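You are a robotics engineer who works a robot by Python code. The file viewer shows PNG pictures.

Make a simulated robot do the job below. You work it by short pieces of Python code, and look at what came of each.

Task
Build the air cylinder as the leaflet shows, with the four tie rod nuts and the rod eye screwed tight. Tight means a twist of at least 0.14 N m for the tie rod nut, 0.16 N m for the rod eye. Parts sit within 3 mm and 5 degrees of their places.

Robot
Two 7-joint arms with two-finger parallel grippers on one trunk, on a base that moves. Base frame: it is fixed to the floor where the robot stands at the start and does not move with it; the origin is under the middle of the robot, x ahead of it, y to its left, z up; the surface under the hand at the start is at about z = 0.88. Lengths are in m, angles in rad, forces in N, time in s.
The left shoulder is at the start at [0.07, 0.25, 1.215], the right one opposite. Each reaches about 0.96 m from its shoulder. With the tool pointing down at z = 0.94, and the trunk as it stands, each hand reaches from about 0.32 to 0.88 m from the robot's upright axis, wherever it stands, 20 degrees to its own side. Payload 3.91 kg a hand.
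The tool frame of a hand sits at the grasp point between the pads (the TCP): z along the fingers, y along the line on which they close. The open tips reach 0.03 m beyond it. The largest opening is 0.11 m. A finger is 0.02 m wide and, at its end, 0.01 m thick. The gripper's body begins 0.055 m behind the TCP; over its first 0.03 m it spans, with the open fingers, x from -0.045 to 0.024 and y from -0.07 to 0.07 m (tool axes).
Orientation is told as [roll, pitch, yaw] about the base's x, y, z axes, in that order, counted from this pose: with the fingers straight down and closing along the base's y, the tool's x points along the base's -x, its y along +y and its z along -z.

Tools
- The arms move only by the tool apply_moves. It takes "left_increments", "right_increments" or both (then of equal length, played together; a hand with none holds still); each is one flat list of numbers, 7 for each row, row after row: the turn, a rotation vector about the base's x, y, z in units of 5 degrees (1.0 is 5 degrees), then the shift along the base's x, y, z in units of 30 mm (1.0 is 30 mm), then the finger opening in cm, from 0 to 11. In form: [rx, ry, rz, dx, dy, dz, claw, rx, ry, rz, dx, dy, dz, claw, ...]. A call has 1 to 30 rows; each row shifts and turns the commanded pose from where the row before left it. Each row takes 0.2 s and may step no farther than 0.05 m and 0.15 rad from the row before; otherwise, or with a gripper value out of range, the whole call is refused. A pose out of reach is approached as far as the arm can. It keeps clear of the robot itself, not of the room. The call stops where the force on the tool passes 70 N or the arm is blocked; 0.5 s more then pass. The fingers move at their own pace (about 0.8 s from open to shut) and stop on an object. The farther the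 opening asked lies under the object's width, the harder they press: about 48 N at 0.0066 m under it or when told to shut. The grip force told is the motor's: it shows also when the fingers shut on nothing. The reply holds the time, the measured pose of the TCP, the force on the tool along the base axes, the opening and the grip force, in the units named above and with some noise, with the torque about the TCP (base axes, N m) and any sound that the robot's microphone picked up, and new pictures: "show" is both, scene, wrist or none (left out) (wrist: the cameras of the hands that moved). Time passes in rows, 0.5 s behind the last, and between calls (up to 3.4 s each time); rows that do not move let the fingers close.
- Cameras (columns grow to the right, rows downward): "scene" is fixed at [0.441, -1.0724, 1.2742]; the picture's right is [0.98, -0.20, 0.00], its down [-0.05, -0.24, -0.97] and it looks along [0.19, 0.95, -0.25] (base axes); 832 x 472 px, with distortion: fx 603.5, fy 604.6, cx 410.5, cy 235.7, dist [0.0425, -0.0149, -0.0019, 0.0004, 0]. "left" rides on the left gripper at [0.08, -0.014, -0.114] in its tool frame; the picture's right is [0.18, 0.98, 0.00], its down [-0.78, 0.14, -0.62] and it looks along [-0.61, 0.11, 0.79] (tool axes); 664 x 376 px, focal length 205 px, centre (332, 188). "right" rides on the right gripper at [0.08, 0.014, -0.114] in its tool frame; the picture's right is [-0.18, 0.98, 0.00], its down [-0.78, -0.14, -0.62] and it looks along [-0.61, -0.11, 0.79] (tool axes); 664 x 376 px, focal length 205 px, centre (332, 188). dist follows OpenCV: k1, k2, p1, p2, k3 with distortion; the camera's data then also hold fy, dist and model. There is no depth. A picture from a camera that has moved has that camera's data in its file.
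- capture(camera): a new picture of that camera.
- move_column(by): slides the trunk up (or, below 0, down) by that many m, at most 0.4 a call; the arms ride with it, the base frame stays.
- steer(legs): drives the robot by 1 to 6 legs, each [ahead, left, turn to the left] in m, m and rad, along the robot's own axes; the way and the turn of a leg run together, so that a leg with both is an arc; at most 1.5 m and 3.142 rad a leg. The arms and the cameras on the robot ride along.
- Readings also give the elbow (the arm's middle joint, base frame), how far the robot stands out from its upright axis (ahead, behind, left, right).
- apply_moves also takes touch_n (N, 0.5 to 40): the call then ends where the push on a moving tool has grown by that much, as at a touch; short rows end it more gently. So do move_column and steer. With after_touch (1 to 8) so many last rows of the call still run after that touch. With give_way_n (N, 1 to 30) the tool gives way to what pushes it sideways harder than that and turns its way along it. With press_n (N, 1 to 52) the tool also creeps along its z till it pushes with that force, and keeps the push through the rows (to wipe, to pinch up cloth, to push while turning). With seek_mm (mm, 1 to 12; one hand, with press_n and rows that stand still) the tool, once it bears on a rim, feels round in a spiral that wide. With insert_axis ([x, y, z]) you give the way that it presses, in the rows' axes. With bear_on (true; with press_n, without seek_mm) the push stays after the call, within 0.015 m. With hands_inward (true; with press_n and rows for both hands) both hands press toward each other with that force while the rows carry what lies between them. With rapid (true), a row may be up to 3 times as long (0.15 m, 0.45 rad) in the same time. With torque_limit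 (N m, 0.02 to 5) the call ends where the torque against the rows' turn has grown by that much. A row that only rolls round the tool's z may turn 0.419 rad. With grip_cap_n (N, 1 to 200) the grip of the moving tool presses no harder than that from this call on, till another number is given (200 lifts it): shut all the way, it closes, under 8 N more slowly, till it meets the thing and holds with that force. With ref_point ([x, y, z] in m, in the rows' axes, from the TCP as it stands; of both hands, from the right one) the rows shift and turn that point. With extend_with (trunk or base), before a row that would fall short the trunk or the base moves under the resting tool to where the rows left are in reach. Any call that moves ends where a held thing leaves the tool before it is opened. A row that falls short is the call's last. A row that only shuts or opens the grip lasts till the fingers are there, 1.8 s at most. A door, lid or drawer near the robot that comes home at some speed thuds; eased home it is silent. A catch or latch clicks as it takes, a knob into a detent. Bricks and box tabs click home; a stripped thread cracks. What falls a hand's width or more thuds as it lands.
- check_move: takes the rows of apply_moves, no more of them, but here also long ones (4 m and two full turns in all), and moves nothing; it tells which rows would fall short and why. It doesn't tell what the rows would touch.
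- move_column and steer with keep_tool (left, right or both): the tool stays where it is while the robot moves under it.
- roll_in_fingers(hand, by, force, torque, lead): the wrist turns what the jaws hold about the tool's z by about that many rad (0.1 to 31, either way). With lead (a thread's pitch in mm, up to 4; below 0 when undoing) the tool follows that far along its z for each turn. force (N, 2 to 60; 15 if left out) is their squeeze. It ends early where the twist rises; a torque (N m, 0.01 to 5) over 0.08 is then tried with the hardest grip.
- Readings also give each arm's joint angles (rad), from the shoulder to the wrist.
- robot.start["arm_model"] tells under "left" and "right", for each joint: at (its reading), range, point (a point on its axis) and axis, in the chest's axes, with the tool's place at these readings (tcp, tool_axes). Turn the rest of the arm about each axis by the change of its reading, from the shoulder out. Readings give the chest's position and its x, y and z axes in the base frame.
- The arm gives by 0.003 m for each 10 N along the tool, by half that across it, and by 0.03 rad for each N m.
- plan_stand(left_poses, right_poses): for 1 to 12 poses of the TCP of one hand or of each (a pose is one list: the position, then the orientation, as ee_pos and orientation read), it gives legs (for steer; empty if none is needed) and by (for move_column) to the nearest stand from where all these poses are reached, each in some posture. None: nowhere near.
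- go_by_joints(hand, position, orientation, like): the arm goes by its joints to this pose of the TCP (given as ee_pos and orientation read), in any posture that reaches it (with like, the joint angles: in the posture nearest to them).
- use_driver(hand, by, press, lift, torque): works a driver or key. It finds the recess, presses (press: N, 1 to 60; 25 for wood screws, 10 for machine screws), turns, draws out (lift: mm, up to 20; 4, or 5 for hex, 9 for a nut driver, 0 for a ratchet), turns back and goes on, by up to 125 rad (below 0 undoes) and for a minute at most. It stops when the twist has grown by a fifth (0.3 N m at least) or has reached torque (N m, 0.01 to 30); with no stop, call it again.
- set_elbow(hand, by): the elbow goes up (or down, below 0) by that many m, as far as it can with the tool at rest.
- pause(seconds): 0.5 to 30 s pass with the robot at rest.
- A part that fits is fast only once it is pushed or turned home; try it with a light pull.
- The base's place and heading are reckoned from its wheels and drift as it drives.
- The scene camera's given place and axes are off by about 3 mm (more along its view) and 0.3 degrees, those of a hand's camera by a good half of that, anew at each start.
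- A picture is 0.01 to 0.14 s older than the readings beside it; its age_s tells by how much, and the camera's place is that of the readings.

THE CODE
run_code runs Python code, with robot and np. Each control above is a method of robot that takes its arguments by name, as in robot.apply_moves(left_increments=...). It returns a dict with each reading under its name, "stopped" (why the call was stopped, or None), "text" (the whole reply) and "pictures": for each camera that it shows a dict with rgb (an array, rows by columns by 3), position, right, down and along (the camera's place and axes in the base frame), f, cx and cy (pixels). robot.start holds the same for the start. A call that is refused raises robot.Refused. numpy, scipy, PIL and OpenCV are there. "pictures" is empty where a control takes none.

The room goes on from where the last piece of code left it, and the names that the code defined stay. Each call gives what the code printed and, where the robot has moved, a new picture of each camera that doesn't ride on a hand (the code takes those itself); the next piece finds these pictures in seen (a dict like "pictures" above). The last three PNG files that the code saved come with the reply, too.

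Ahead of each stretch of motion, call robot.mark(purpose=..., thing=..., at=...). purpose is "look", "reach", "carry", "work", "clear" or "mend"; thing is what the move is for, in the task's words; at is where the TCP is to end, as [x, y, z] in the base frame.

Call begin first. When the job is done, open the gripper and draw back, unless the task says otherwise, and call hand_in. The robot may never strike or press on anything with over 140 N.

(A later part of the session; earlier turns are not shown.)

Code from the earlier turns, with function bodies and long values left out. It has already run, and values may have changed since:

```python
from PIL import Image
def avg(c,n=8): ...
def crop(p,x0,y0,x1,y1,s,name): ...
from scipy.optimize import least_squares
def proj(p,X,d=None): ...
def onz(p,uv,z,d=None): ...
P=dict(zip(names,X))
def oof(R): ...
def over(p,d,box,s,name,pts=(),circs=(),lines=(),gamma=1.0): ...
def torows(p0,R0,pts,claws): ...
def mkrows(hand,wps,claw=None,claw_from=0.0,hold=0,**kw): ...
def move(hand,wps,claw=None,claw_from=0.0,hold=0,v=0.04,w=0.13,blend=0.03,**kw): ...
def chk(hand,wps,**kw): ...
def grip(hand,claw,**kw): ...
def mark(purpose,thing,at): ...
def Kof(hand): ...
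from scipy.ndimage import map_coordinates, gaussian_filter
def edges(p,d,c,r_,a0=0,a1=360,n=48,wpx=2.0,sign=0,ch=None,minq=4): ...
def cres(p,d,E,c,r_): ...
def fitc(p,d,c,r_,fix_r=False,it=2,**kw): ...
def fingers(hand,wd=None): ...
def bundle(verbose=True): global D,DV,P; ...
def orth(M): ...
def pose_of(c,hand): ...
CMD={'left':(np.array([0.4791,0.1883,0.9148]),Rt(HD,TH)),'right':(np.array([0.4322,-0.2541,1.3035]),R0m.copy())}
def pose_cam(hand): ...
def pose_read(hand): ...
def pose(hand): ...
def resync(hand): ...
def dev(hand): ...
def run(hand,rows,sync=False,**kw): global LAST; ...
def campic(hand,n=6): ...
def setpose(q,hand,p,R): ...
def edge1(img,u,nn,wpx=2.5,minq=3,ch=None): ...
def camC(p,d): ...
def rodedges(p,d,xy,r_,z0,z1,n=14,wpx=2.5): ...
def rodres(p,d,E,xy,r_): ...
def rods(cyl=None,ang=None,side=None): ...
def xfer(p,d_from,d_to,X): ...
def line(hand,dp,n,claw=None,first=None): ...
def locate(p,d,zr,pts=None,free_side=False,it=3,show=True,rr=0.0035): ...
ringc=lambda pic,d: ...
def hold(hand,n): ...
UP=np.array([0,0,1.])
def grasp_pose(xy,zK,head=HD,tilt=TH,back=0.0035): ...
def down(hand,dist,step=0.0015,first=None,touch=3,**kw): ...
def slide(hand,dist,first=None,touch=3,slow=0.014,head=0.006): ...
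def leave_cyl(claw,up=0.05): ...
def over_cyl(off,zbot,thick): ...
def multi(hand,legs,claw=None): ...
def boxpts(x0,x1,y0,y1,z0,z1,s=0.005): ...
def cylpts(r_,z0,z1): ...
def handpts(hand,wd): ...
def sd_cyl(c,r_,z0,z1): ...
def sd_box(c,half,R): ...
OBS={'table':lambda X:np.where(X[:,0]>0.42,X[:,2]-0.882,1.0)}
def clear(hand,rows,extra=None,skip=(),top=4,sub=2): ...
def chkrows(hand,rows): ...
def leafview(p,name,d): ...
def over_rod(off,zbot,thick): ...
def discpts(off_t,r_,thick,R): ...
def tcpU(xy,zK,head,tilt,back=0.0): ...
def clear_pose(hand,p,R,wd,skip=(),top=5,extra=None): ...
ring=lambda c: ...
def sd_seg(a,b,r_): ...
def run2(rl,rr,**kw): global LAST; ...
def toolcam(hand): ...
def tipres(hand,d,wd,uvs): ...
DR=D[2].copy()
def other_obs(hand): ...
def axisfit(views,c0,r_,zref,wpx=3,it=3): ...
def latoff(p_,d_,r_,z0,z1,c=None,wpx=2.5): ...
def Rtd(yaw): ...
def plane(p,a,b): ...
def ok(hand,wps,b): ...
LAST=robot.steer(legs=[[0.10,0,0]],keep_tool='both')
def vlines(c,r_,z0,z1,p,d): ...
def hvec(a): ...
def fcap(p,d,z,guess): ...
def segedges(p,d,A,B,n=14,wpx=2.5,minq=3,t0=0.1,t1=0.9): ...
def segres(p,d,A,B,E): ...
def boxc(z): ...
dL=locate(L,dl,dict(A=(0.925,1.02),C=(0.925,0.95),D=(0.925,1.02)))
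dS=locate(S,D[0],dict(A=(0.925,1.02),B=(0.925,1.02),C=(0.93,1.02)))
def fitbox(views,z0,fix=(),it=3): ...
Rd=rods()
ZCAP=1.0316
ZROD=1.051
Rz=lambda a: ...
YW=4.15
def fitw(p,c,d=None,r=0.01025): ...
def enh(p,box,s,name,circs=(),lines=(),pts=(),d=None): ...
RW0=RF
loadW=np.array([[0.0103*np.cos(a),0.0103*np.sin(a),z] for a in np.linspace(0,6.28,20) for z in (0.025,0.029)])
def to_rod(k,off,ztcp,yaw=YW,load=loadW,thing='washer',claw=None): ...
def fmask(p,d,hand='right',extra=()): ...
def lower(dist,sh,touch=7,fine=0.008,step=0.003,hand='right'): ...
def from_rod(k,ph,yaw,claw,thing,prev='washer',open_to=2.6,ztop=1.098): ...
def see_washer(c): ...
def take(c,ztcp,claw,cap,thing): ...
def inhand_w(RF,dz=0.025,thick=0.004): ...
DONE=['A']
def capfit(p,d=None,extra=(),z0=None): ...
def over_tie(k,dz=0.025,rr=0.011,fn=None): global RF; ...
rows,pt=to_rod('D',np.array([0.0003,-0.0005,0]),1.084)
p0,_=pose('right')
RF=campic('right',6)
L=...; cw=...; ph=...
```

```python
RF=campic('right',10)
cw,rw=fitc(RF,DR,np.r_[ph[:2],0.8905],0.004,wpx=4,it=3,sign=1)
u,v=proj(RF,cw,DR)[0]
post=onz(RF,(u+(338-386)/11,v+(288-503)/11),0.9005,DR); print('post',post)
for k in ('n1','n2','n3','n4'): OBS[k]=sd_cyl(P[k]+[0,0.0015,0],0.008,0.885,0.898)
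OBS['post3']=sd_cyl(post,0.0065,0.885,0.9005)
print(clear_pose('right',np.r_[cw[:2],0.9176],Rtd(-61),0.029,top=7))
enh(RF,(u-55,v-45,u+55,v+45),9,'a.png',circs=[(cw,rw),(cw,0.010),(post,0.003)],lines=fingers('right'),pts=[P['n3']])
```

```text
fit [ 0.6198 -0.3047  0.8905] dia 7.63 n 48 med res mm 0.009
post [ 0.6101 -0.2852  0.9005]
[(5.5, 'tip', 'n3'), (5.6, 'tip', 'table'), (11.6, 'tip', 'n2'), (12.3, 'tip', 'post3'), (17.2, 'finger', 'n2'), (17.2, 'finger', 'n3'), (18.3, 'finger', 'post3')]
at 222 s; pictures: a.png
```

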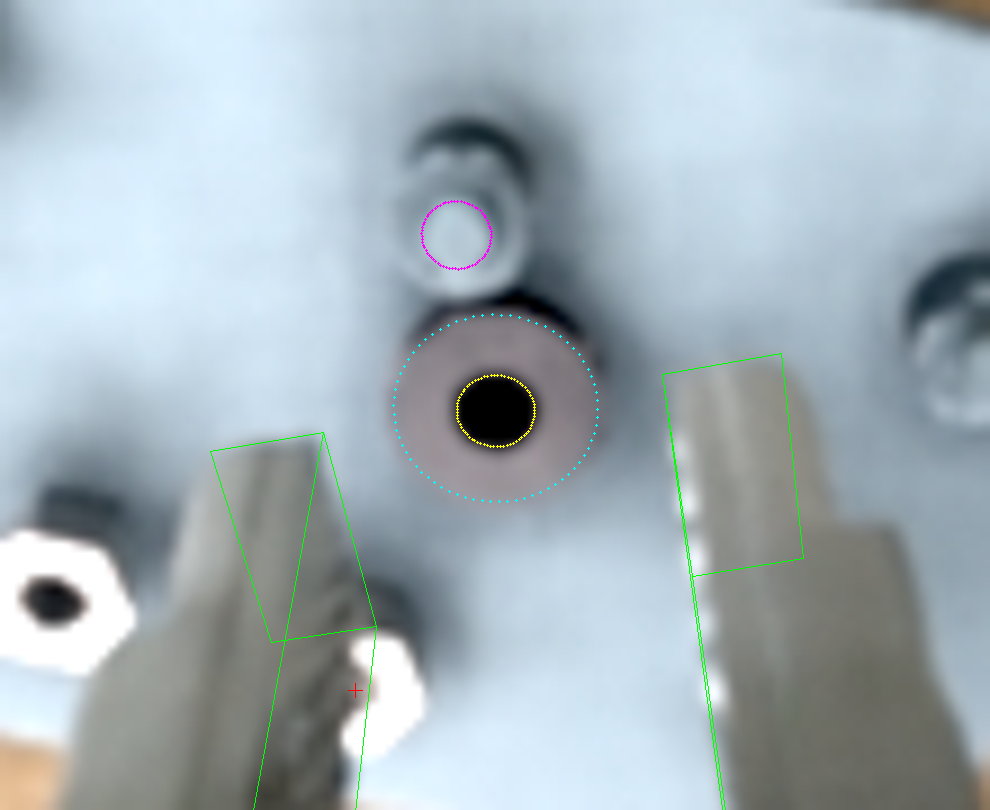

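```python
p0,R0_=pose('right'); pg=np.r_[cw[:2],0.9174]; mark('reach','washer',pg)
d=pg-p0
rows=np.array([[0,0,0,d[0]/0.03,d[1]/0.03,-0.004/0.03,2.9]]+[[0,0,0,0,0,-0.005/0.03,2.9]]*3+[[0,0,0,0,0,(d[2]+0.019)/4/0.03,2.9]]*4)
run('right',rows,touch_n=3)
if LAST['stopped']: CMD['right']=(np.r_[pg[:2],CMD['right'][0][2]],R0_)
grip('right',1.2,grip_cap_n=20)
RF=campic('right',10); p0,_=pose('right')
cw,rw=fitc(RF,DR,np.r_[pg[:2],0.8905],0.004,wpx=3,it=3,sign=1); print((cw-p0)*1000)
u,v=proj(RF,cw,DR)[0]
enh(RF,(u-45,v-35,u+45,v+35),11,'a.png',circs=[(cw,rw),(cw,0.010)],lines=fingers('right'))
S=avg('scene',8); crop(S,395,330,450,385,14,'b.png')
```

```text
t=224.4 stop=None right p=[ 0.6194 -0.3055  0.9174] o=[-0.001  0.002 -1.064] F=[0.6, -0.3, -0.3] T=[-0.01, 0.02, 0.01] w=0.0293 gf=0.1 q=[ 1.61  1.02 -1.91  1.96 -1.67  1.28 -1.13] el=[ 0.39 -0.58  1.21]
   > right joints allow a turn about the tool's z of: [4.014, -1.745]
   cmd [ 0.6198 -0.3047  0.9174] cam-cmd [ 0.5 -0.2 -1.2] [3. 1. 0.] read-cmd [-0.4 -0.8  0. ] [1. 2. 1.]
t=225.4 stop=None right p=[ 0.619  -0.3053  0.9181] o=[-0.002  0.006 -1.062] F=[0.6, -0.8, 1.2] T=[-0.01, -0.02, 0.0] w=0.0202 gf=18.8 q=[ 1.61  1.02 -1.91  1.96 -1.67  1.28 -1.13] el=[ 0.39 -0.58  1.21]
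   > right joints allow a turn about the tool's z of: [4.014, -1.745]
   cmd [ 0.6198 -0.3047  0.9174] cam-cmd [-0.5  0.8  0.1] [4. 3. 0.] read-cmd [-0.8 -0.6  0.7] [4. 5. 3.]
fit [ 0.6194 -0.3037  0.8905] dia 7.55 n 48 med res mm 0.068
[ -0.4267   0.9858 -26.9   ]
at 225 s; pictures: scene, a.png, b.png
```

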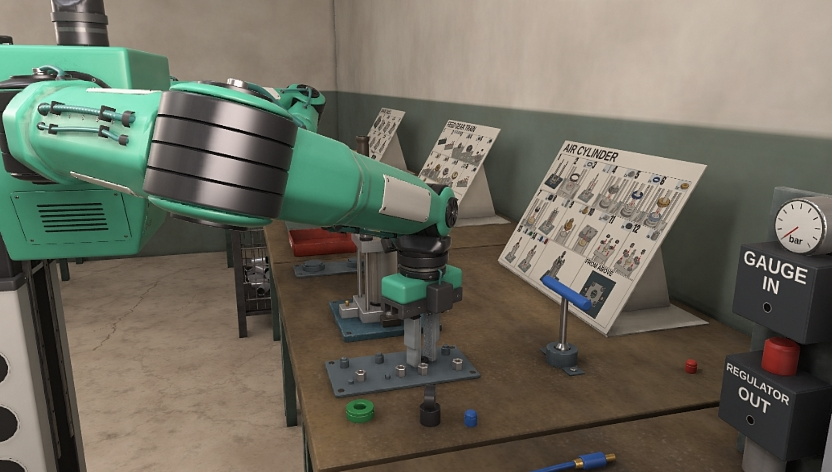

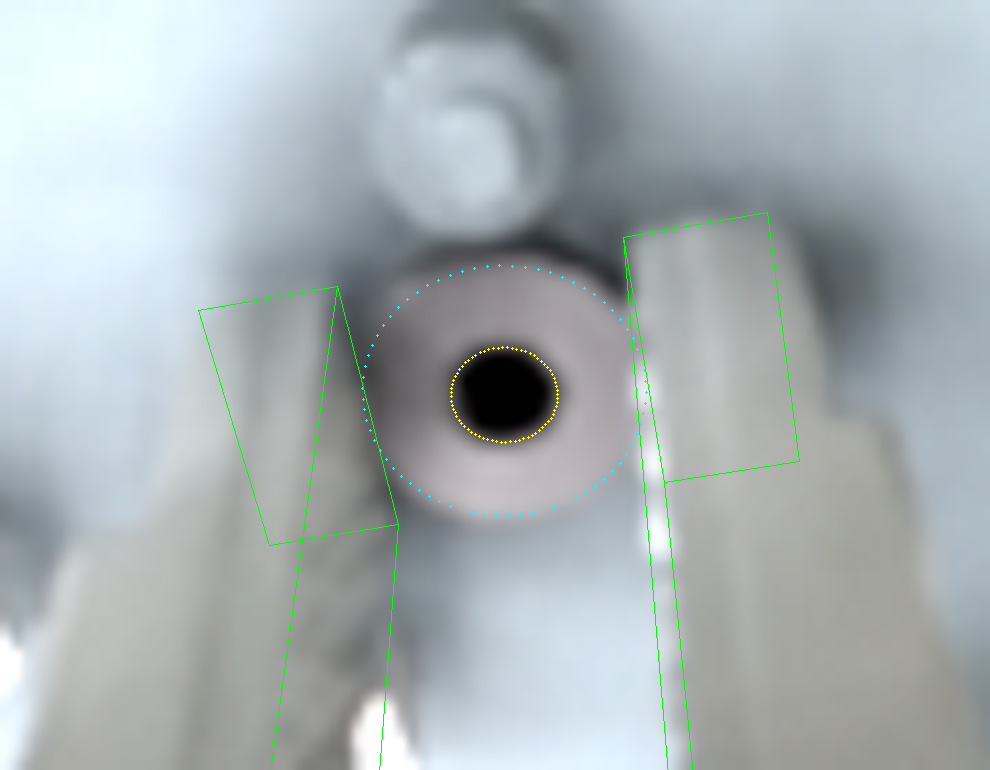

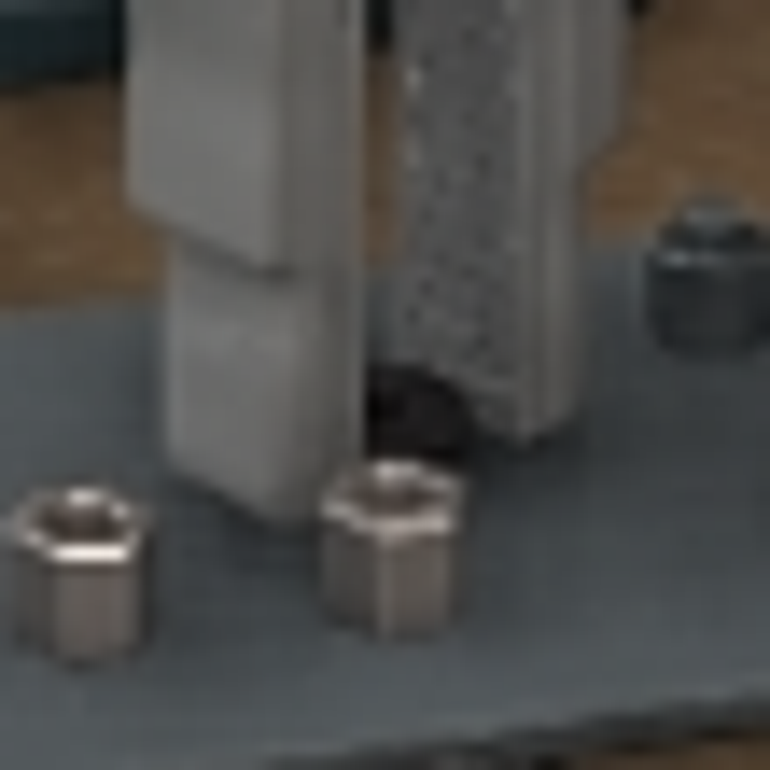

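```python
loadW2=loadW+[0,0,0.002]
rows,pt=to_rod('B',np.array([-0.0011+0.0009,-0.0005,0]),1.086,load=loadW2)
mark('carry','washer',pt); run('right',rows)
err=over_tie('B',fn=lambda p:inhand_w(p,0.0269))
```

```text
clearance: [(('load', 'post3'), np.float64(5.0), 0), (('tip', 'n3'), np.float64(5.5), 0), (('load', 'tieB'), np.float64(7.0), 14), (('tip', 'tieB'), np.float64(8.3), 14)] of 15
t=228.8 stop=None right p=[ 0.6283 -0.1468  1.0865] o=[0.002 0.006 0.072] F=[1.2, -1.0, 0.3] T=[0.0, 0.02, 0.02] w=0.0202 gf=18.4 q=[ 1.82  0.69 -1.71  1.93 -1.39  1.52 -1.98] el=[ 0.48 -0.49  1.29]
   > right joints allow a turn about the tool's z of: [5.236, -0.873]
   cmd [ 0.6288 -0.1459  1.086 ] cam-cmd [-0.6 -1.  -1.1] [-0.  3. -2.] read-cmd [-0.5 -0.9  0.5] [ 2.  6. -0.]
fit [ 0.6276 -0.1459  1.0591] dia 20.0 n 48 med res mm 0.083
fit [ 0.6271 -0.1458  1.0551] dia 20.0 n 47 med res mm 0.081
in hand [ -1.43   0.08 -26.9 ] tool [ 1.43  0.18 26.9 ]
cap off [-1.43  0.26] yaw -0.52 dz 1.04 [(61, 0.4), (46, -0.29), (51, 0.4), (23, -0.51)]
part - rod mm [0.46 0.82]
at 229 s; pictures: scene, a.png
```

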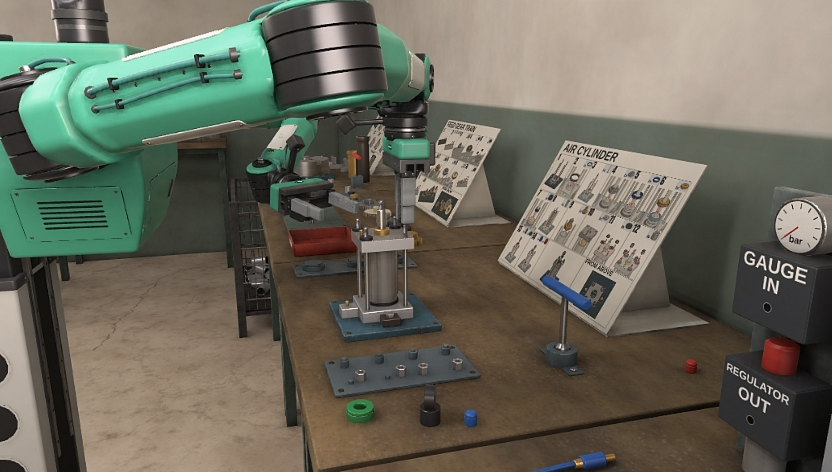

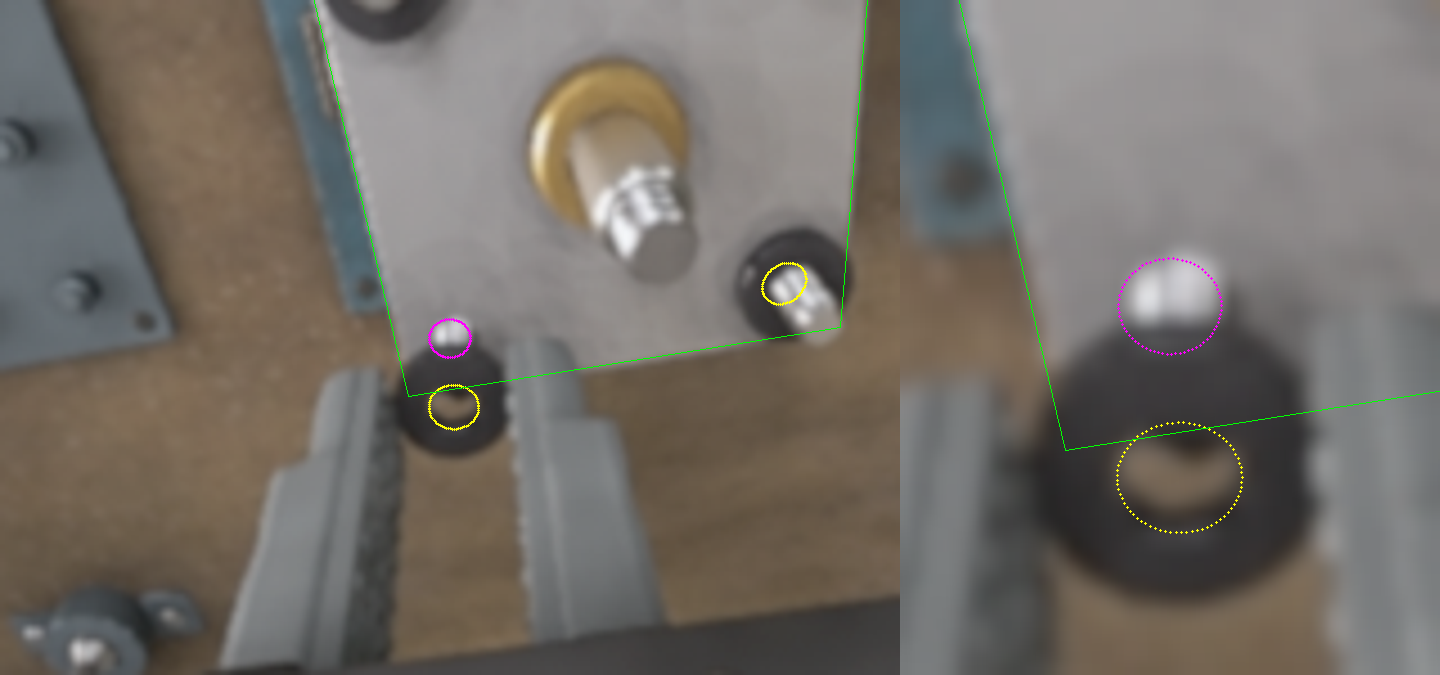

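```python
RFB=RF
p0,_=pose('right'); mark('carry','washer',p0-UP*0.0222)
lower(0.0222,[0,-0.0001])
RF=campic('right',6); crop(RF,260,90,400,220,6,'c.png')
# nut headings from an earlier sharp view
def hexpts(c,af,a0): return [np.r_[c[:2]+af/np.sqrt(3)*np.array([np.cos(a0+np.pi/6+i*np.pi/3),np.sin(a0+np.pi/6+i*np.pi/3)]),c[2]] for i in range(7)]
def topview(p,d,c,half=0.014,n=140):
    g=np.linspace(-half,half,n); X,Y=np.meshgrid(g,g); W=np.c_[c[0]-Y.ravel(),c[1]-X.ravel(),np.full(n*n,c[2])]
    uv=proj(p,W,d)-0.5
    return np.stack([map_coordinates(p['rgbf'][...,j],[uv[:,1],uv[:,0]],order=3,mode='nearest') for j in range(3)],1).reshape(n,n,3)
rowsI=[]
for p_,d_ in ((RFB,DR),(RF,DR),(RW0,DR)):
    rowsI.append(np.concatenate([topview(p_,d_,P[k]+[0,0.001,0],n=250) for k in ('n1','n2','n3','n4')],1))
Image.fromarray(np.concatenate(rowsI,0).clip(0,255).astype(np.uint8)).save('a.png')
```

```text
t=231.4 stop=None right p=[ 0.6289 -0.1467  1.0637] o=[0.002 0.006 0.07 ] F=[0.1, -0.2, 0.0] T=[0.01, -0.01, 0.02] w=0.0202 gf=18.1 q=[ 1.78  0.69 -1.73  1.94 -1.43  1.49 -1.98] el=[ 0.48 -0.49  1.28]
   > right joints allow a turn about the tool's z of: [5.061, -0.873]
   cmd [ 0.6288 -0.146   1.0638] cam-cmd [ 1.   1.2 -2.2] [ 0.  3. -2.] read-cmd [ 0.1 -0.7 -0.1] [ 2.  6. -2.]
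   went down 22.2 mm; cmd [ 0.6288 -0.146   1.0638]
at 231 s; pictures: scene, c.png, a.png
```

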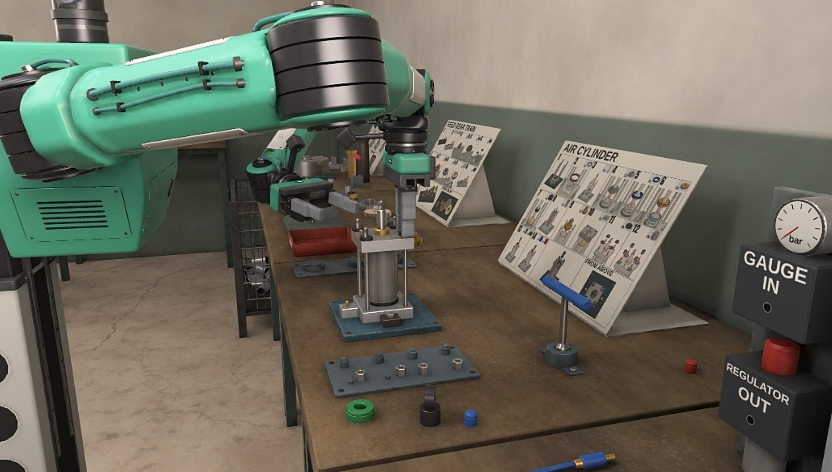

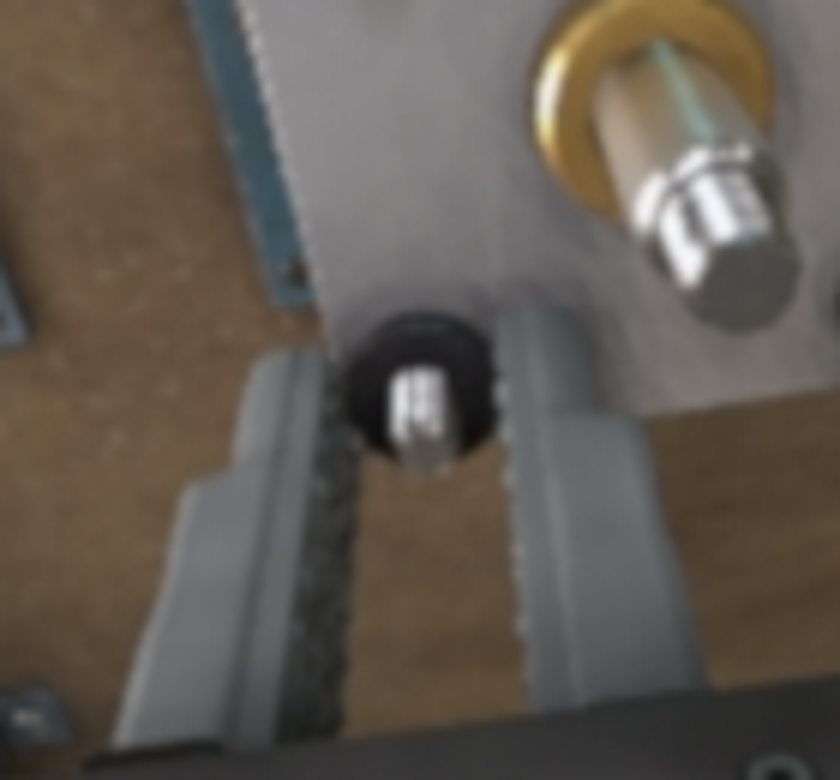

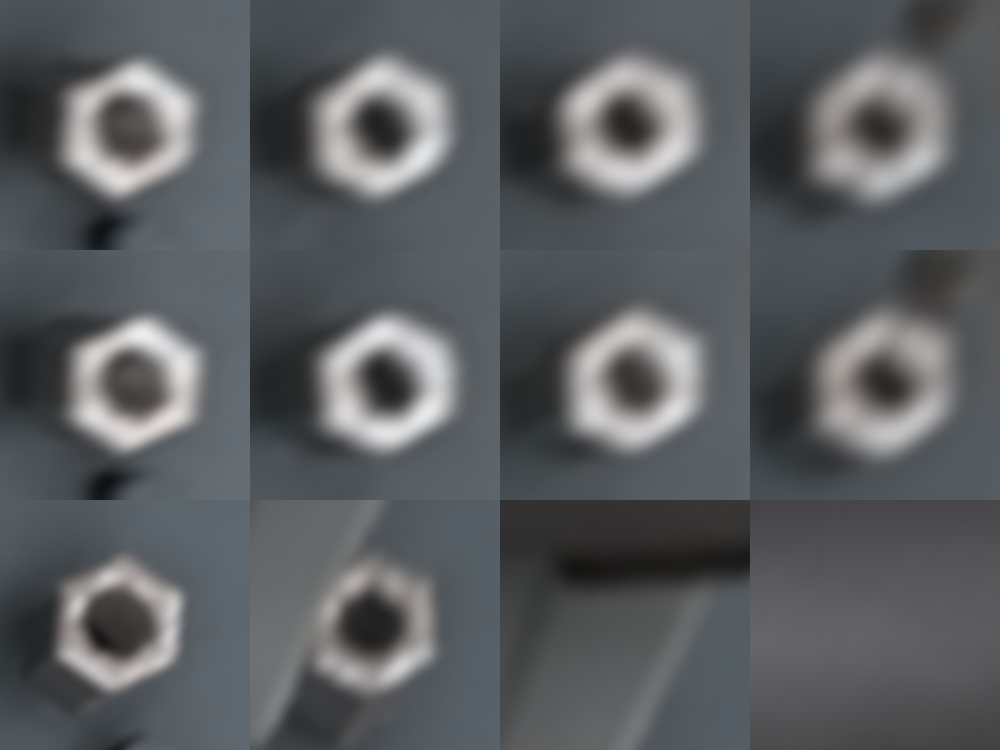

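```python
DONE.append('B')
def hexfit(p,d,c,a0,af=0.013,sides=range(6),fix=False):
    z=np.array([c[0],c[1],a0,af])
    for it in range(3):
        hp=hexpts(np.r_[z[:2],c[2]],z[3],z[2]); EE={i:segedges(p,d,hp[i],hp[i+1],n=6,t0=0.2,t1=0.8,wpx=2.2 if it==0 else 1.4,minq=1) for i in sides}
        def f(q):
            hp=hexpts(np.r_[q[:2],c[2]],q[3],q[2]); return np.concatenate([segres(p,d,hp[i],hp[i+1],EE[i])/0.2 for i in sides]+[[(q[3]-af)/(1e-5 if fix else 0.001)]])
        z=least_squares(f,z,loss='soft_l1',x_scale=[1e-3,1e-3,0.1,1e-3]).x
    print('hex',z[:2].round(4),'ang',np.degrees(z[2]).round(1),'af',(z[3]*1000).round(2)); return z
def see_nut(c,a0,name='a.png'):
    global RF
    RF=campic('right',10)
    cn,rn=fitc(RF,DR,c,0.0038,wpx=3,it=3,sign=1)
    z=hexfit(RF,DR,cn,np.radians(a0+90))
    u,v=proj(RF,cn,DR)[0]; over(RF,DR,(u-40,v-30,u+40,v+30),12,name,circs=[(cn,rn)],lines=fingers('right')+[hexpts(np.r_[z[:2],c[2]],z[3],z[2])]); return cn,z
ph=np.r_[P['n1'][:2]+[-0.0005,0.0015],0.898+0.010+0.03]
for k in ('n1','n2','n3','n4'): OBS[k]=sd_cyl(P[k]+[0,0.0015,0],0.008,0.885,0.898)
from_rod('B',ph,-6,2.4,'tie rod nut')
cn,zn=see_nut(np.r_[ph[:2],0.898],-6)
L=campic('left',6); crop(L,280,60,420,150,7,'b.png')
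```

```text
t=232.0 stop=None right p=[ 0.6285 -0.1472  1.0649] o=[ 0.    -0.001  0.071] F=[0.0, -0.7, 0.4] T=[-0.02, 0.02, 0.01] w=0.0261 gf=0.0 q=[ 1.78  0.69 -1.73  1.94 -1.43  1.49 -1.98] el=[ 0.48 -0.49  1.28]
   > right joints allow a turn about the tool's z of: [5.061, -0.873]
   cmd [ 0.6288 -0.146   1.0638] cam-cmd [-0.4  0.3 -0.7] [ 1. -0. -2.] read-cmd [-0.3 -1.2  1.1] [ 0. -1. -1.]
clearance: [(('tip', 'tieB'), np.float64(9.7), 0), (('tip', 'gland'), np.float64(10.6), 0), (('tip', 'n1'), np.float64(11.2), 10), (('finger', 'rod'), np.float64(12.9), 1)] of 11
t=234.7 stop=None right p=[ 0.5277 -0.3363  0.9395] o=[-0.001  0.001 -0.104] F=[0.9, -0.4, -0.2] T=[0.02, 0.0, 0.03] w=0.0237 gf=0.1 q=[ 1.64  1.26 -1.92  2.23 -1.74  1.34 -2.05] el=[ 0.31 -0.62  1.22]
   > right joints allow a turn about the tool's z of: [5.061, -0.873]
   cmd [ 0.5289 -0.3353  0.938 ] cam-cmd [-1.2 -0.9  0.8] [-2. -2.  2.] read-cmd [-1.2 -1.   1.5] [-1.  1.  1.]
fit [ 0.5287 -0.334   0.898 ] dia 7.76 n 48 med res mm 0.086
hex [ 0.5286 -0.3341] ang 83.2 af 13.01
at 235 s; pictures: scene, a.png, b.png
```

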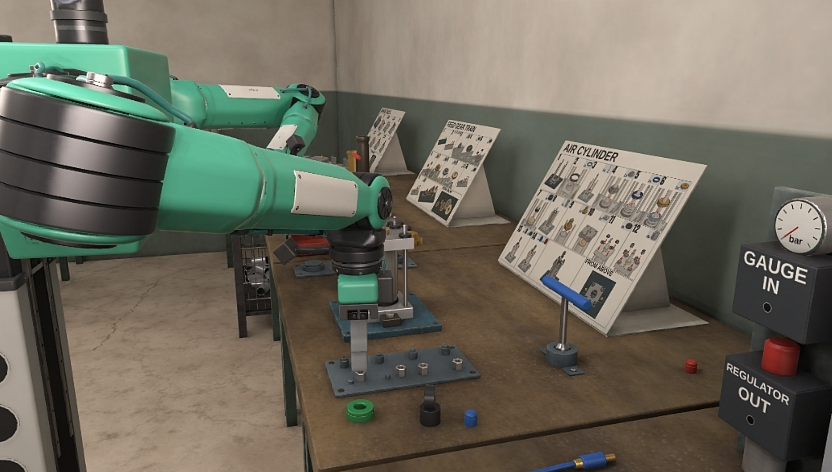

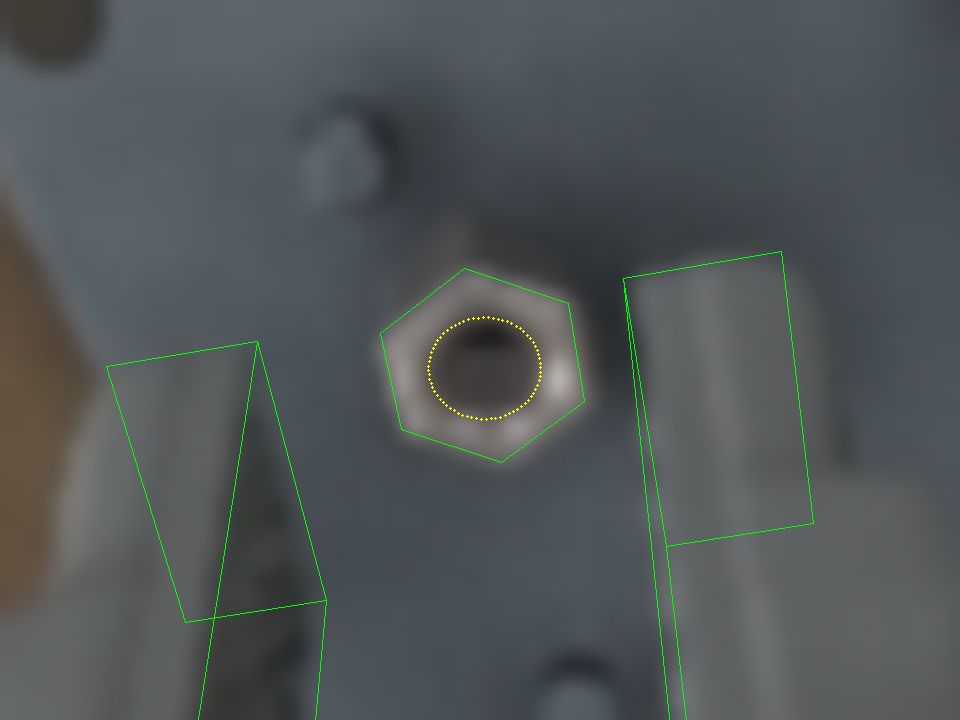

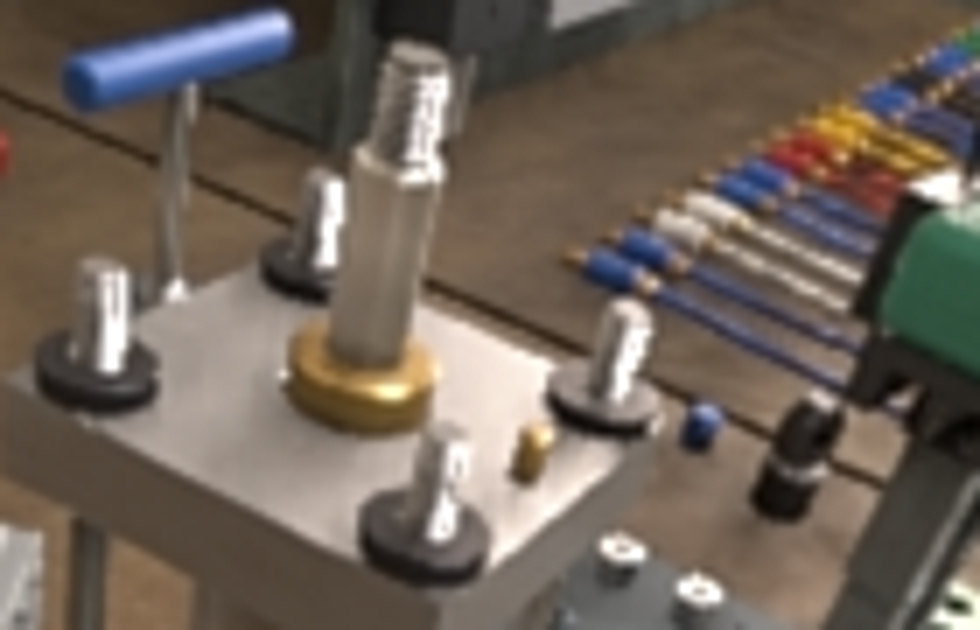

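```python
NZ=0.022
def inhand_n(RF,dz=None):
    p0,R0_=pose('right'); yaw=np.arctan2(-R0_[1,0],-R0_[0,0]); wc=p0-UP*(NZ if dz is None else dz)
    cn,rn=fitc(RF,DR,wc,0.0038,wpx=3,it=3,sign=1)
    off=cn-p0; print('in hand',(off*1000).round(2),'tool',(R0_.T@off*1000).round(2)); return off
loadN=np.array([[0.0075*np.cos(a),0.0075*np.sin(a),z] for a in np.linspace(0,6.28,14) for z in (0.022,0.0335)])
take(cn+[-0.0003,0,0],0.9200,0.4,20,'tie rod nut')
off=inhand_n(campic('right',8)); offt=pose('right')[1].T@off
OBS.pop('n1'); YN=40
BIAS=np.array([0.0010,-0.0006,0])
rows,pt=to_rod('A',Rtd(YN)@offt+BIAS,ZROD+0.004+0.0334,yaw=YN,load=loadN)
mark('carry','tie rod nut',pt); run('right',rows)
err=over_tie('A',rr=0.008,fn=inhand_n)
L=campic('left',8); crop(L,340,60,420,140,11,'b.png')
```

```text
t=235.7 stop=None right p=[ 0.5273 -0.3341  0.9211] o=[-0.001  0.001 -0.104] F=[-0.8, 0.1, 0.6] T=[-0.02, -0.03, -0.01] w=0.0237 gf=0.1 q=[ 1.6   1.24 -1.93  2.22 -1.77  1.3  -2.04] el=[ 0.32 -0.62  1.22]
   > right joints allow a turn about the tool's z of: [5.061, -0.873]
   cmd [ 0.5284 -0.334   0.92  ] cam-cmd [-0.2 -0.7  0.9] [-1.  1.  2.] read-cmd [-1.1 -0.1  1.1] [-1.  1.  1.]
t=237.1 stop=None right p=[ 0.5275 -0.3346  0.9212] o=[ 0.002 -0.001 -0.103] F=[0.5, 0.9, 0.5] T=[-0.01, 0.0, 0.01] w=0.0127 gf=16.4 q=[ 1.59  1.24 -1.92  2.22 -1.77  1.3  -2.04] el=[ 0.31 -0.62  1.21]
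   > right joints allow a turn about the tool's z of: [5.061, -0.873]
   cmd [ 0.5284 -0.334   0.92  ] cam-cmd [ 0.4 -1.3  0.5] [ 1. -4.  1.] read-cmd [-0.9 -0.6  1.2] [ 2. -1.  2.]
fit [ 0.5278 -0.3334  0.898 ] dia 7.83 n 40 med res mm 0.319
in hand [ -0.59   0.63 -22.  ] tool [ 0.65  0.57 22.  ]
clearance: [(('load', 'tieA'), np.float64(4.9), 12), (('tip', 'tieA'), np.float64(8.0), 12), (('tip', 'port2'), np.float64(19.3), 12), (('load', 'frontcap'), np.float64(23.2), 12)] of 13
t=240.2 stop=None right p=[ 0.5649 -0.1509  1.0883] o=[ 0.    -0.001  0.701] F=[0.1, -0.5, 0.4] T=[-0.02, -0.02, 0.01] w=0.0126 gf=16.8 q=[ 1.85  0.75 -1.7   2.13 -1.37  1.51 -2.48] el=[ 0.46 -0.51  1.3 ]
   > right joints allow a turn about the tool's z of: [5.76, -0.524]
   cmd [ 0.5649 -0.1504  1.0884] cam-cmd [-0.2  0.5 -0.2] [ 3. -0.  3.] read-cmd [-0.  -0.5 -0.1] [ 1. -1.  3.]
fit [ 0.5637 -0.1504  1.0664] dia 9.61 n 44 med res mm 0.246
in hand [ -1.24   0.03 -22.  ] tool [ 0.93  0.82 22.  ]
cap off [-1.13 -1.09] yaw -0.13 dz -0.38 [(56, 0.1), (6, 0.01), (6, 0.01), (0, None)]
part - rod mm [-0.17  1.84]
at 240 s; pictures: scene, a.png, b.png
```

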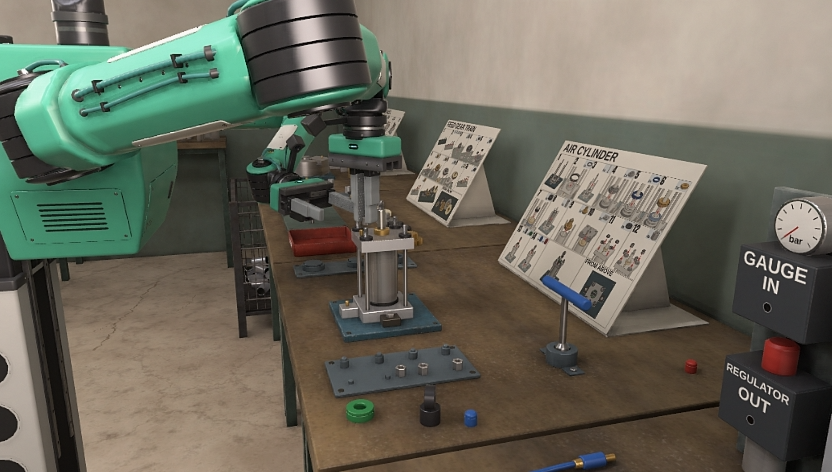

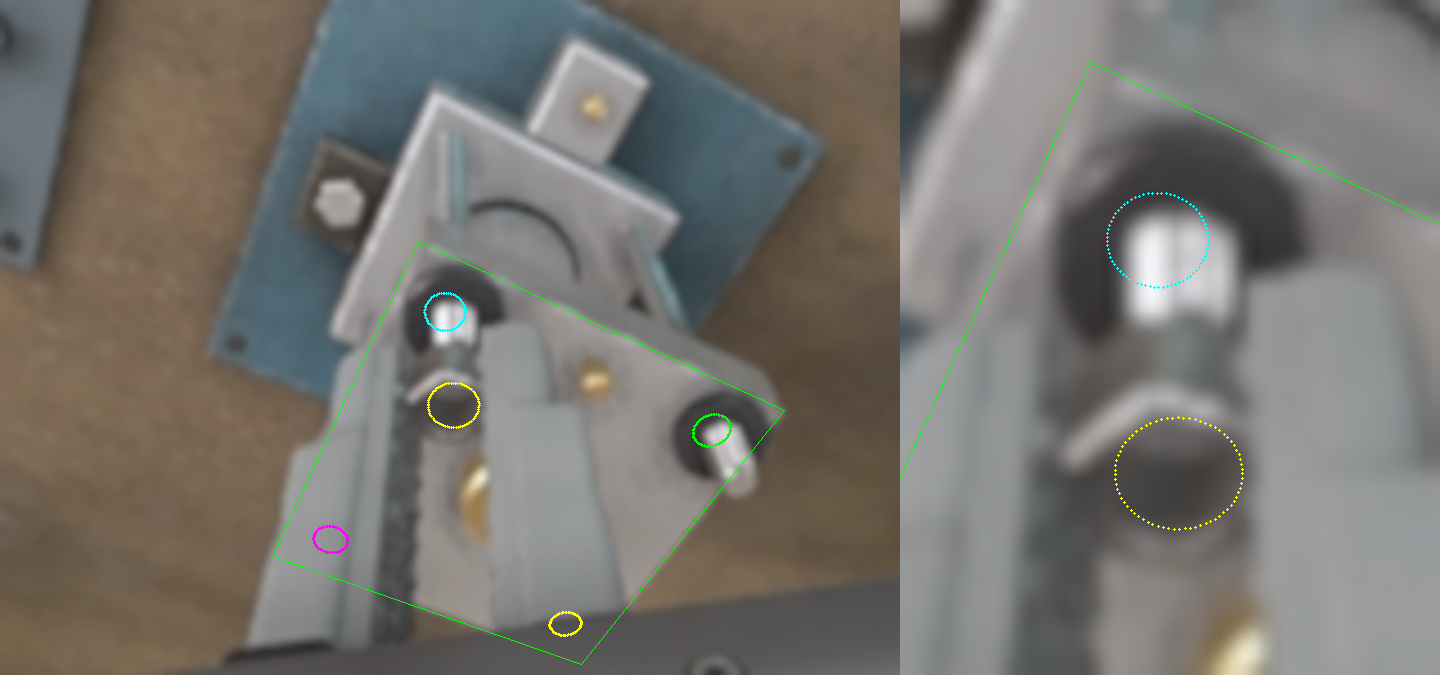

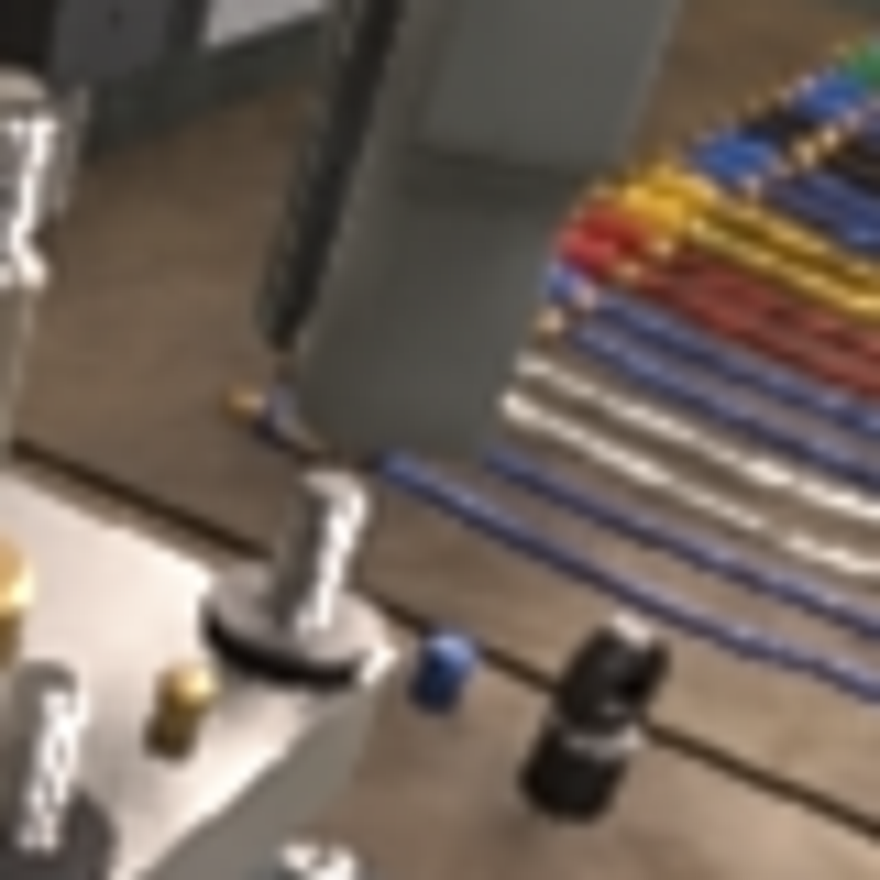

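```python
S=avg('scene',12)
p0,R0_=pose('right'); nc=p0+R0_@np.array([0.0006,0.0002,0.022]); ya=np.arctan2(R0_[1,1],R0_[0,1])
for k in 'AC':
    print(k,latoff(RF,DR,0.004,1.037,1.043,c=Rd[k],wpx=3))
cA,_=fitc(RF,DR,np.r_[Rd['A'],ZCAP],0.0101,a0=170,a1=270,fix_r=True,wpx=3,sign=1); print('wA',(cA[:2]-Rd['A'])*1000)
cC,_=fitc(RF,DR,np.r_[Rd['C'],ZCAP+0.002],0.0101,a0=150,a1=350,fix_r=True,wpx=3,sign=1); print('wC',(cC[:2]-Rd['C'])*1000)
u,v=proj(RF,nc,DR)[0]
enh(RF,(u-24,v-42,u+24,v+18),16,'a.png',circs=[(nc,0.004),(np.r_[Rd['A'],1.0356],0.004)],lines=[hexpts(nc,0.013,ya),hexpts(nc-UP*0.0114,0.013,ya)]+vlines(Rd['A'],0.004,1.0356,1.051,RF,DR))
def fbox(hand='right'):
    p,R=pose(hand); h=LAST[hand+'_grip_width']/2; out=[]
    for s in (-1,1):
        for y in (h,h+0.01): out.append([p+R@np.array([x,s*y,z]) for x,z in ((.01,0.003),(.01,.03),(-.01,.03),(-.01,0.003))])
    return out
over(L,dL,(350,65,410,125),15,'b.png',lines=fbox()+[hexpts(nc-UP*0.0114,0.013,ya)]+vlines(Rd['A'],0.004,1.0356,1.051,L,dL))
over(S,dS,(352,205,387,245),24,'c.png',lines=[hexpts(nc-UP*0.0114,0.013,ya)]+vlines(Rd['A'],0.004,1.0356,1.051,S,dS)+fbox()[:2])
```

```text
A (np.float64(-1.21), np.float64(8.17), 13)
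C (np.float64(-2.08), np.float64(9.13), 10)
fit [ 0.563  -0.1505  1.0316] dia 20.2 n 48 med res mm 0.284
wA [-2.0304  0.4846]
fit [ 0.5582 -0.0885  1.0336] dia 20.2 n 48 med res mm 0.102
wC [-2.2328 -0.9735]
at 240 s; pictures: a.png, b.png, c.png
```

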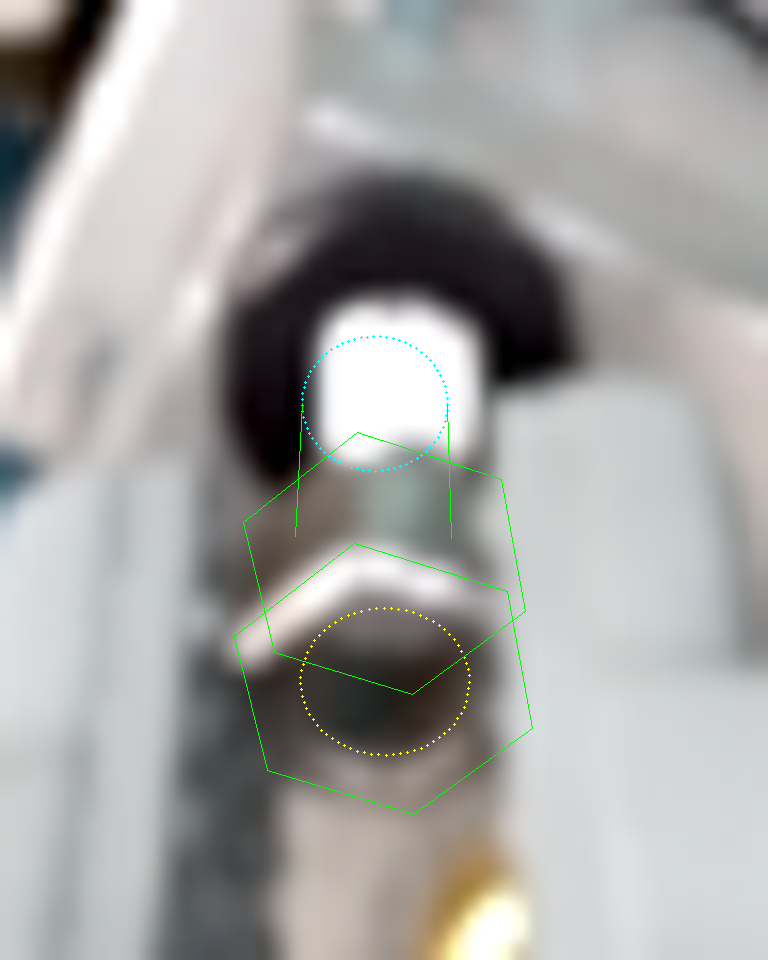

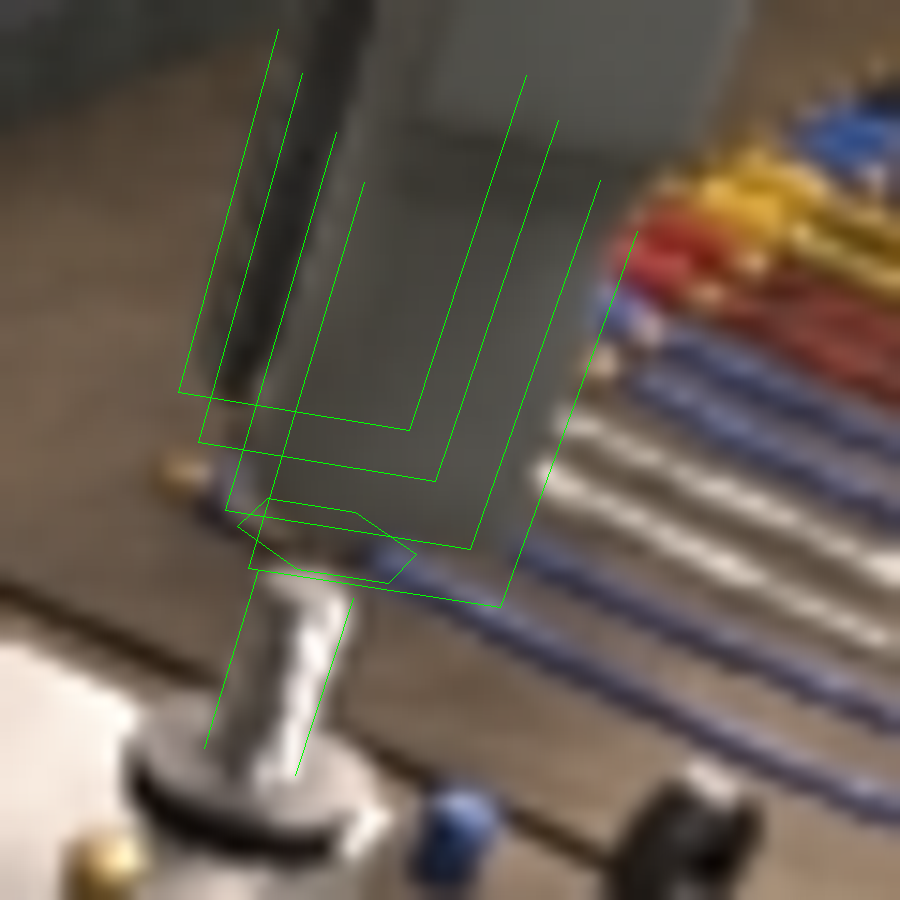

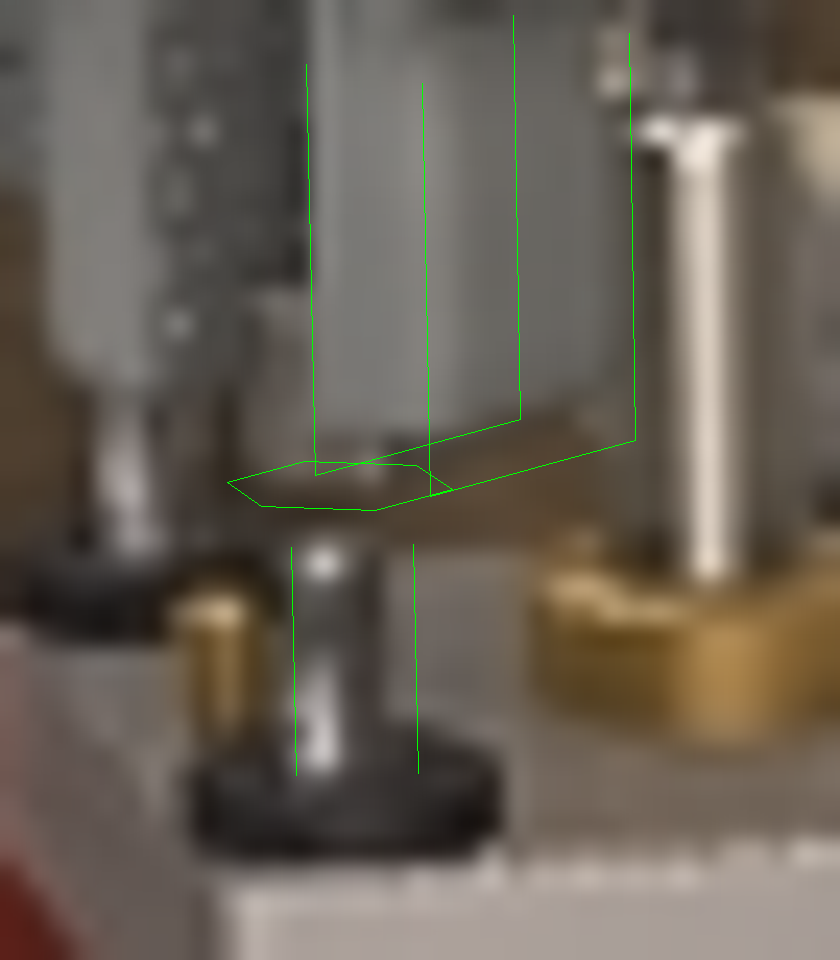

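```python
p0,_=pose('right'); mark('carry','tie rod nut',p0+np.array([-0.001,-0.0002,-0.007]))
lower(0.012,[-0.0010,-0.0002],touch=4,fine=0.012)
r=robot.pause(seconds=0.5); print(r['right_ft_force'],r['right_torque'],r['right_ee_pos'])
RF=campic('right',8); S=avg('scene',12)
u,v=proj(RF,pose('right')[0]-UP*0.022,DR)[0]
crop(RF,int(u-30),int(v-42),int(u+30),int(v+18),14,'a.png')
over(S,dS,(352,205,387,245),24,'c.png',lines=vlines(Rd['A'],0.004,1.0356,1.051,S,dS))
```

```text
t=242.3 stop=None right p=[ 0.5642 -0.1517  1.0779] o=[ 0.    -0.001  0.701] F=[-0.2, -0.8, 0.8] T=[0.01, 0.04, 0.03] w=0.0126 gf=16.6 q=[ 1.83  0.75 -1.71  2.14 -1.4   1.5  -2.48] el=[ 0.47 -0.51  1.29]
   > right joints allow a turn about the tool's z of: [5.76, -0.524]
   cmd [ 0.5639 -0.1506  1.0764] cam-cmd [ 1.3 -0.7  0.3] [ 3. -0.  4.] read-cmd [ 0.3 -1.1  1.5] [ 1. -1.  3.]
   went down 12.0 mm; cmd [ 0.5639 -0.1506  1.0764]
[-0.6, -0.5, 0.4] [0.01, 0.02, -0.03] [0.5642, -0.1517, 1.0779]
at 243 s; pictures: scene, a.png, c.png
```

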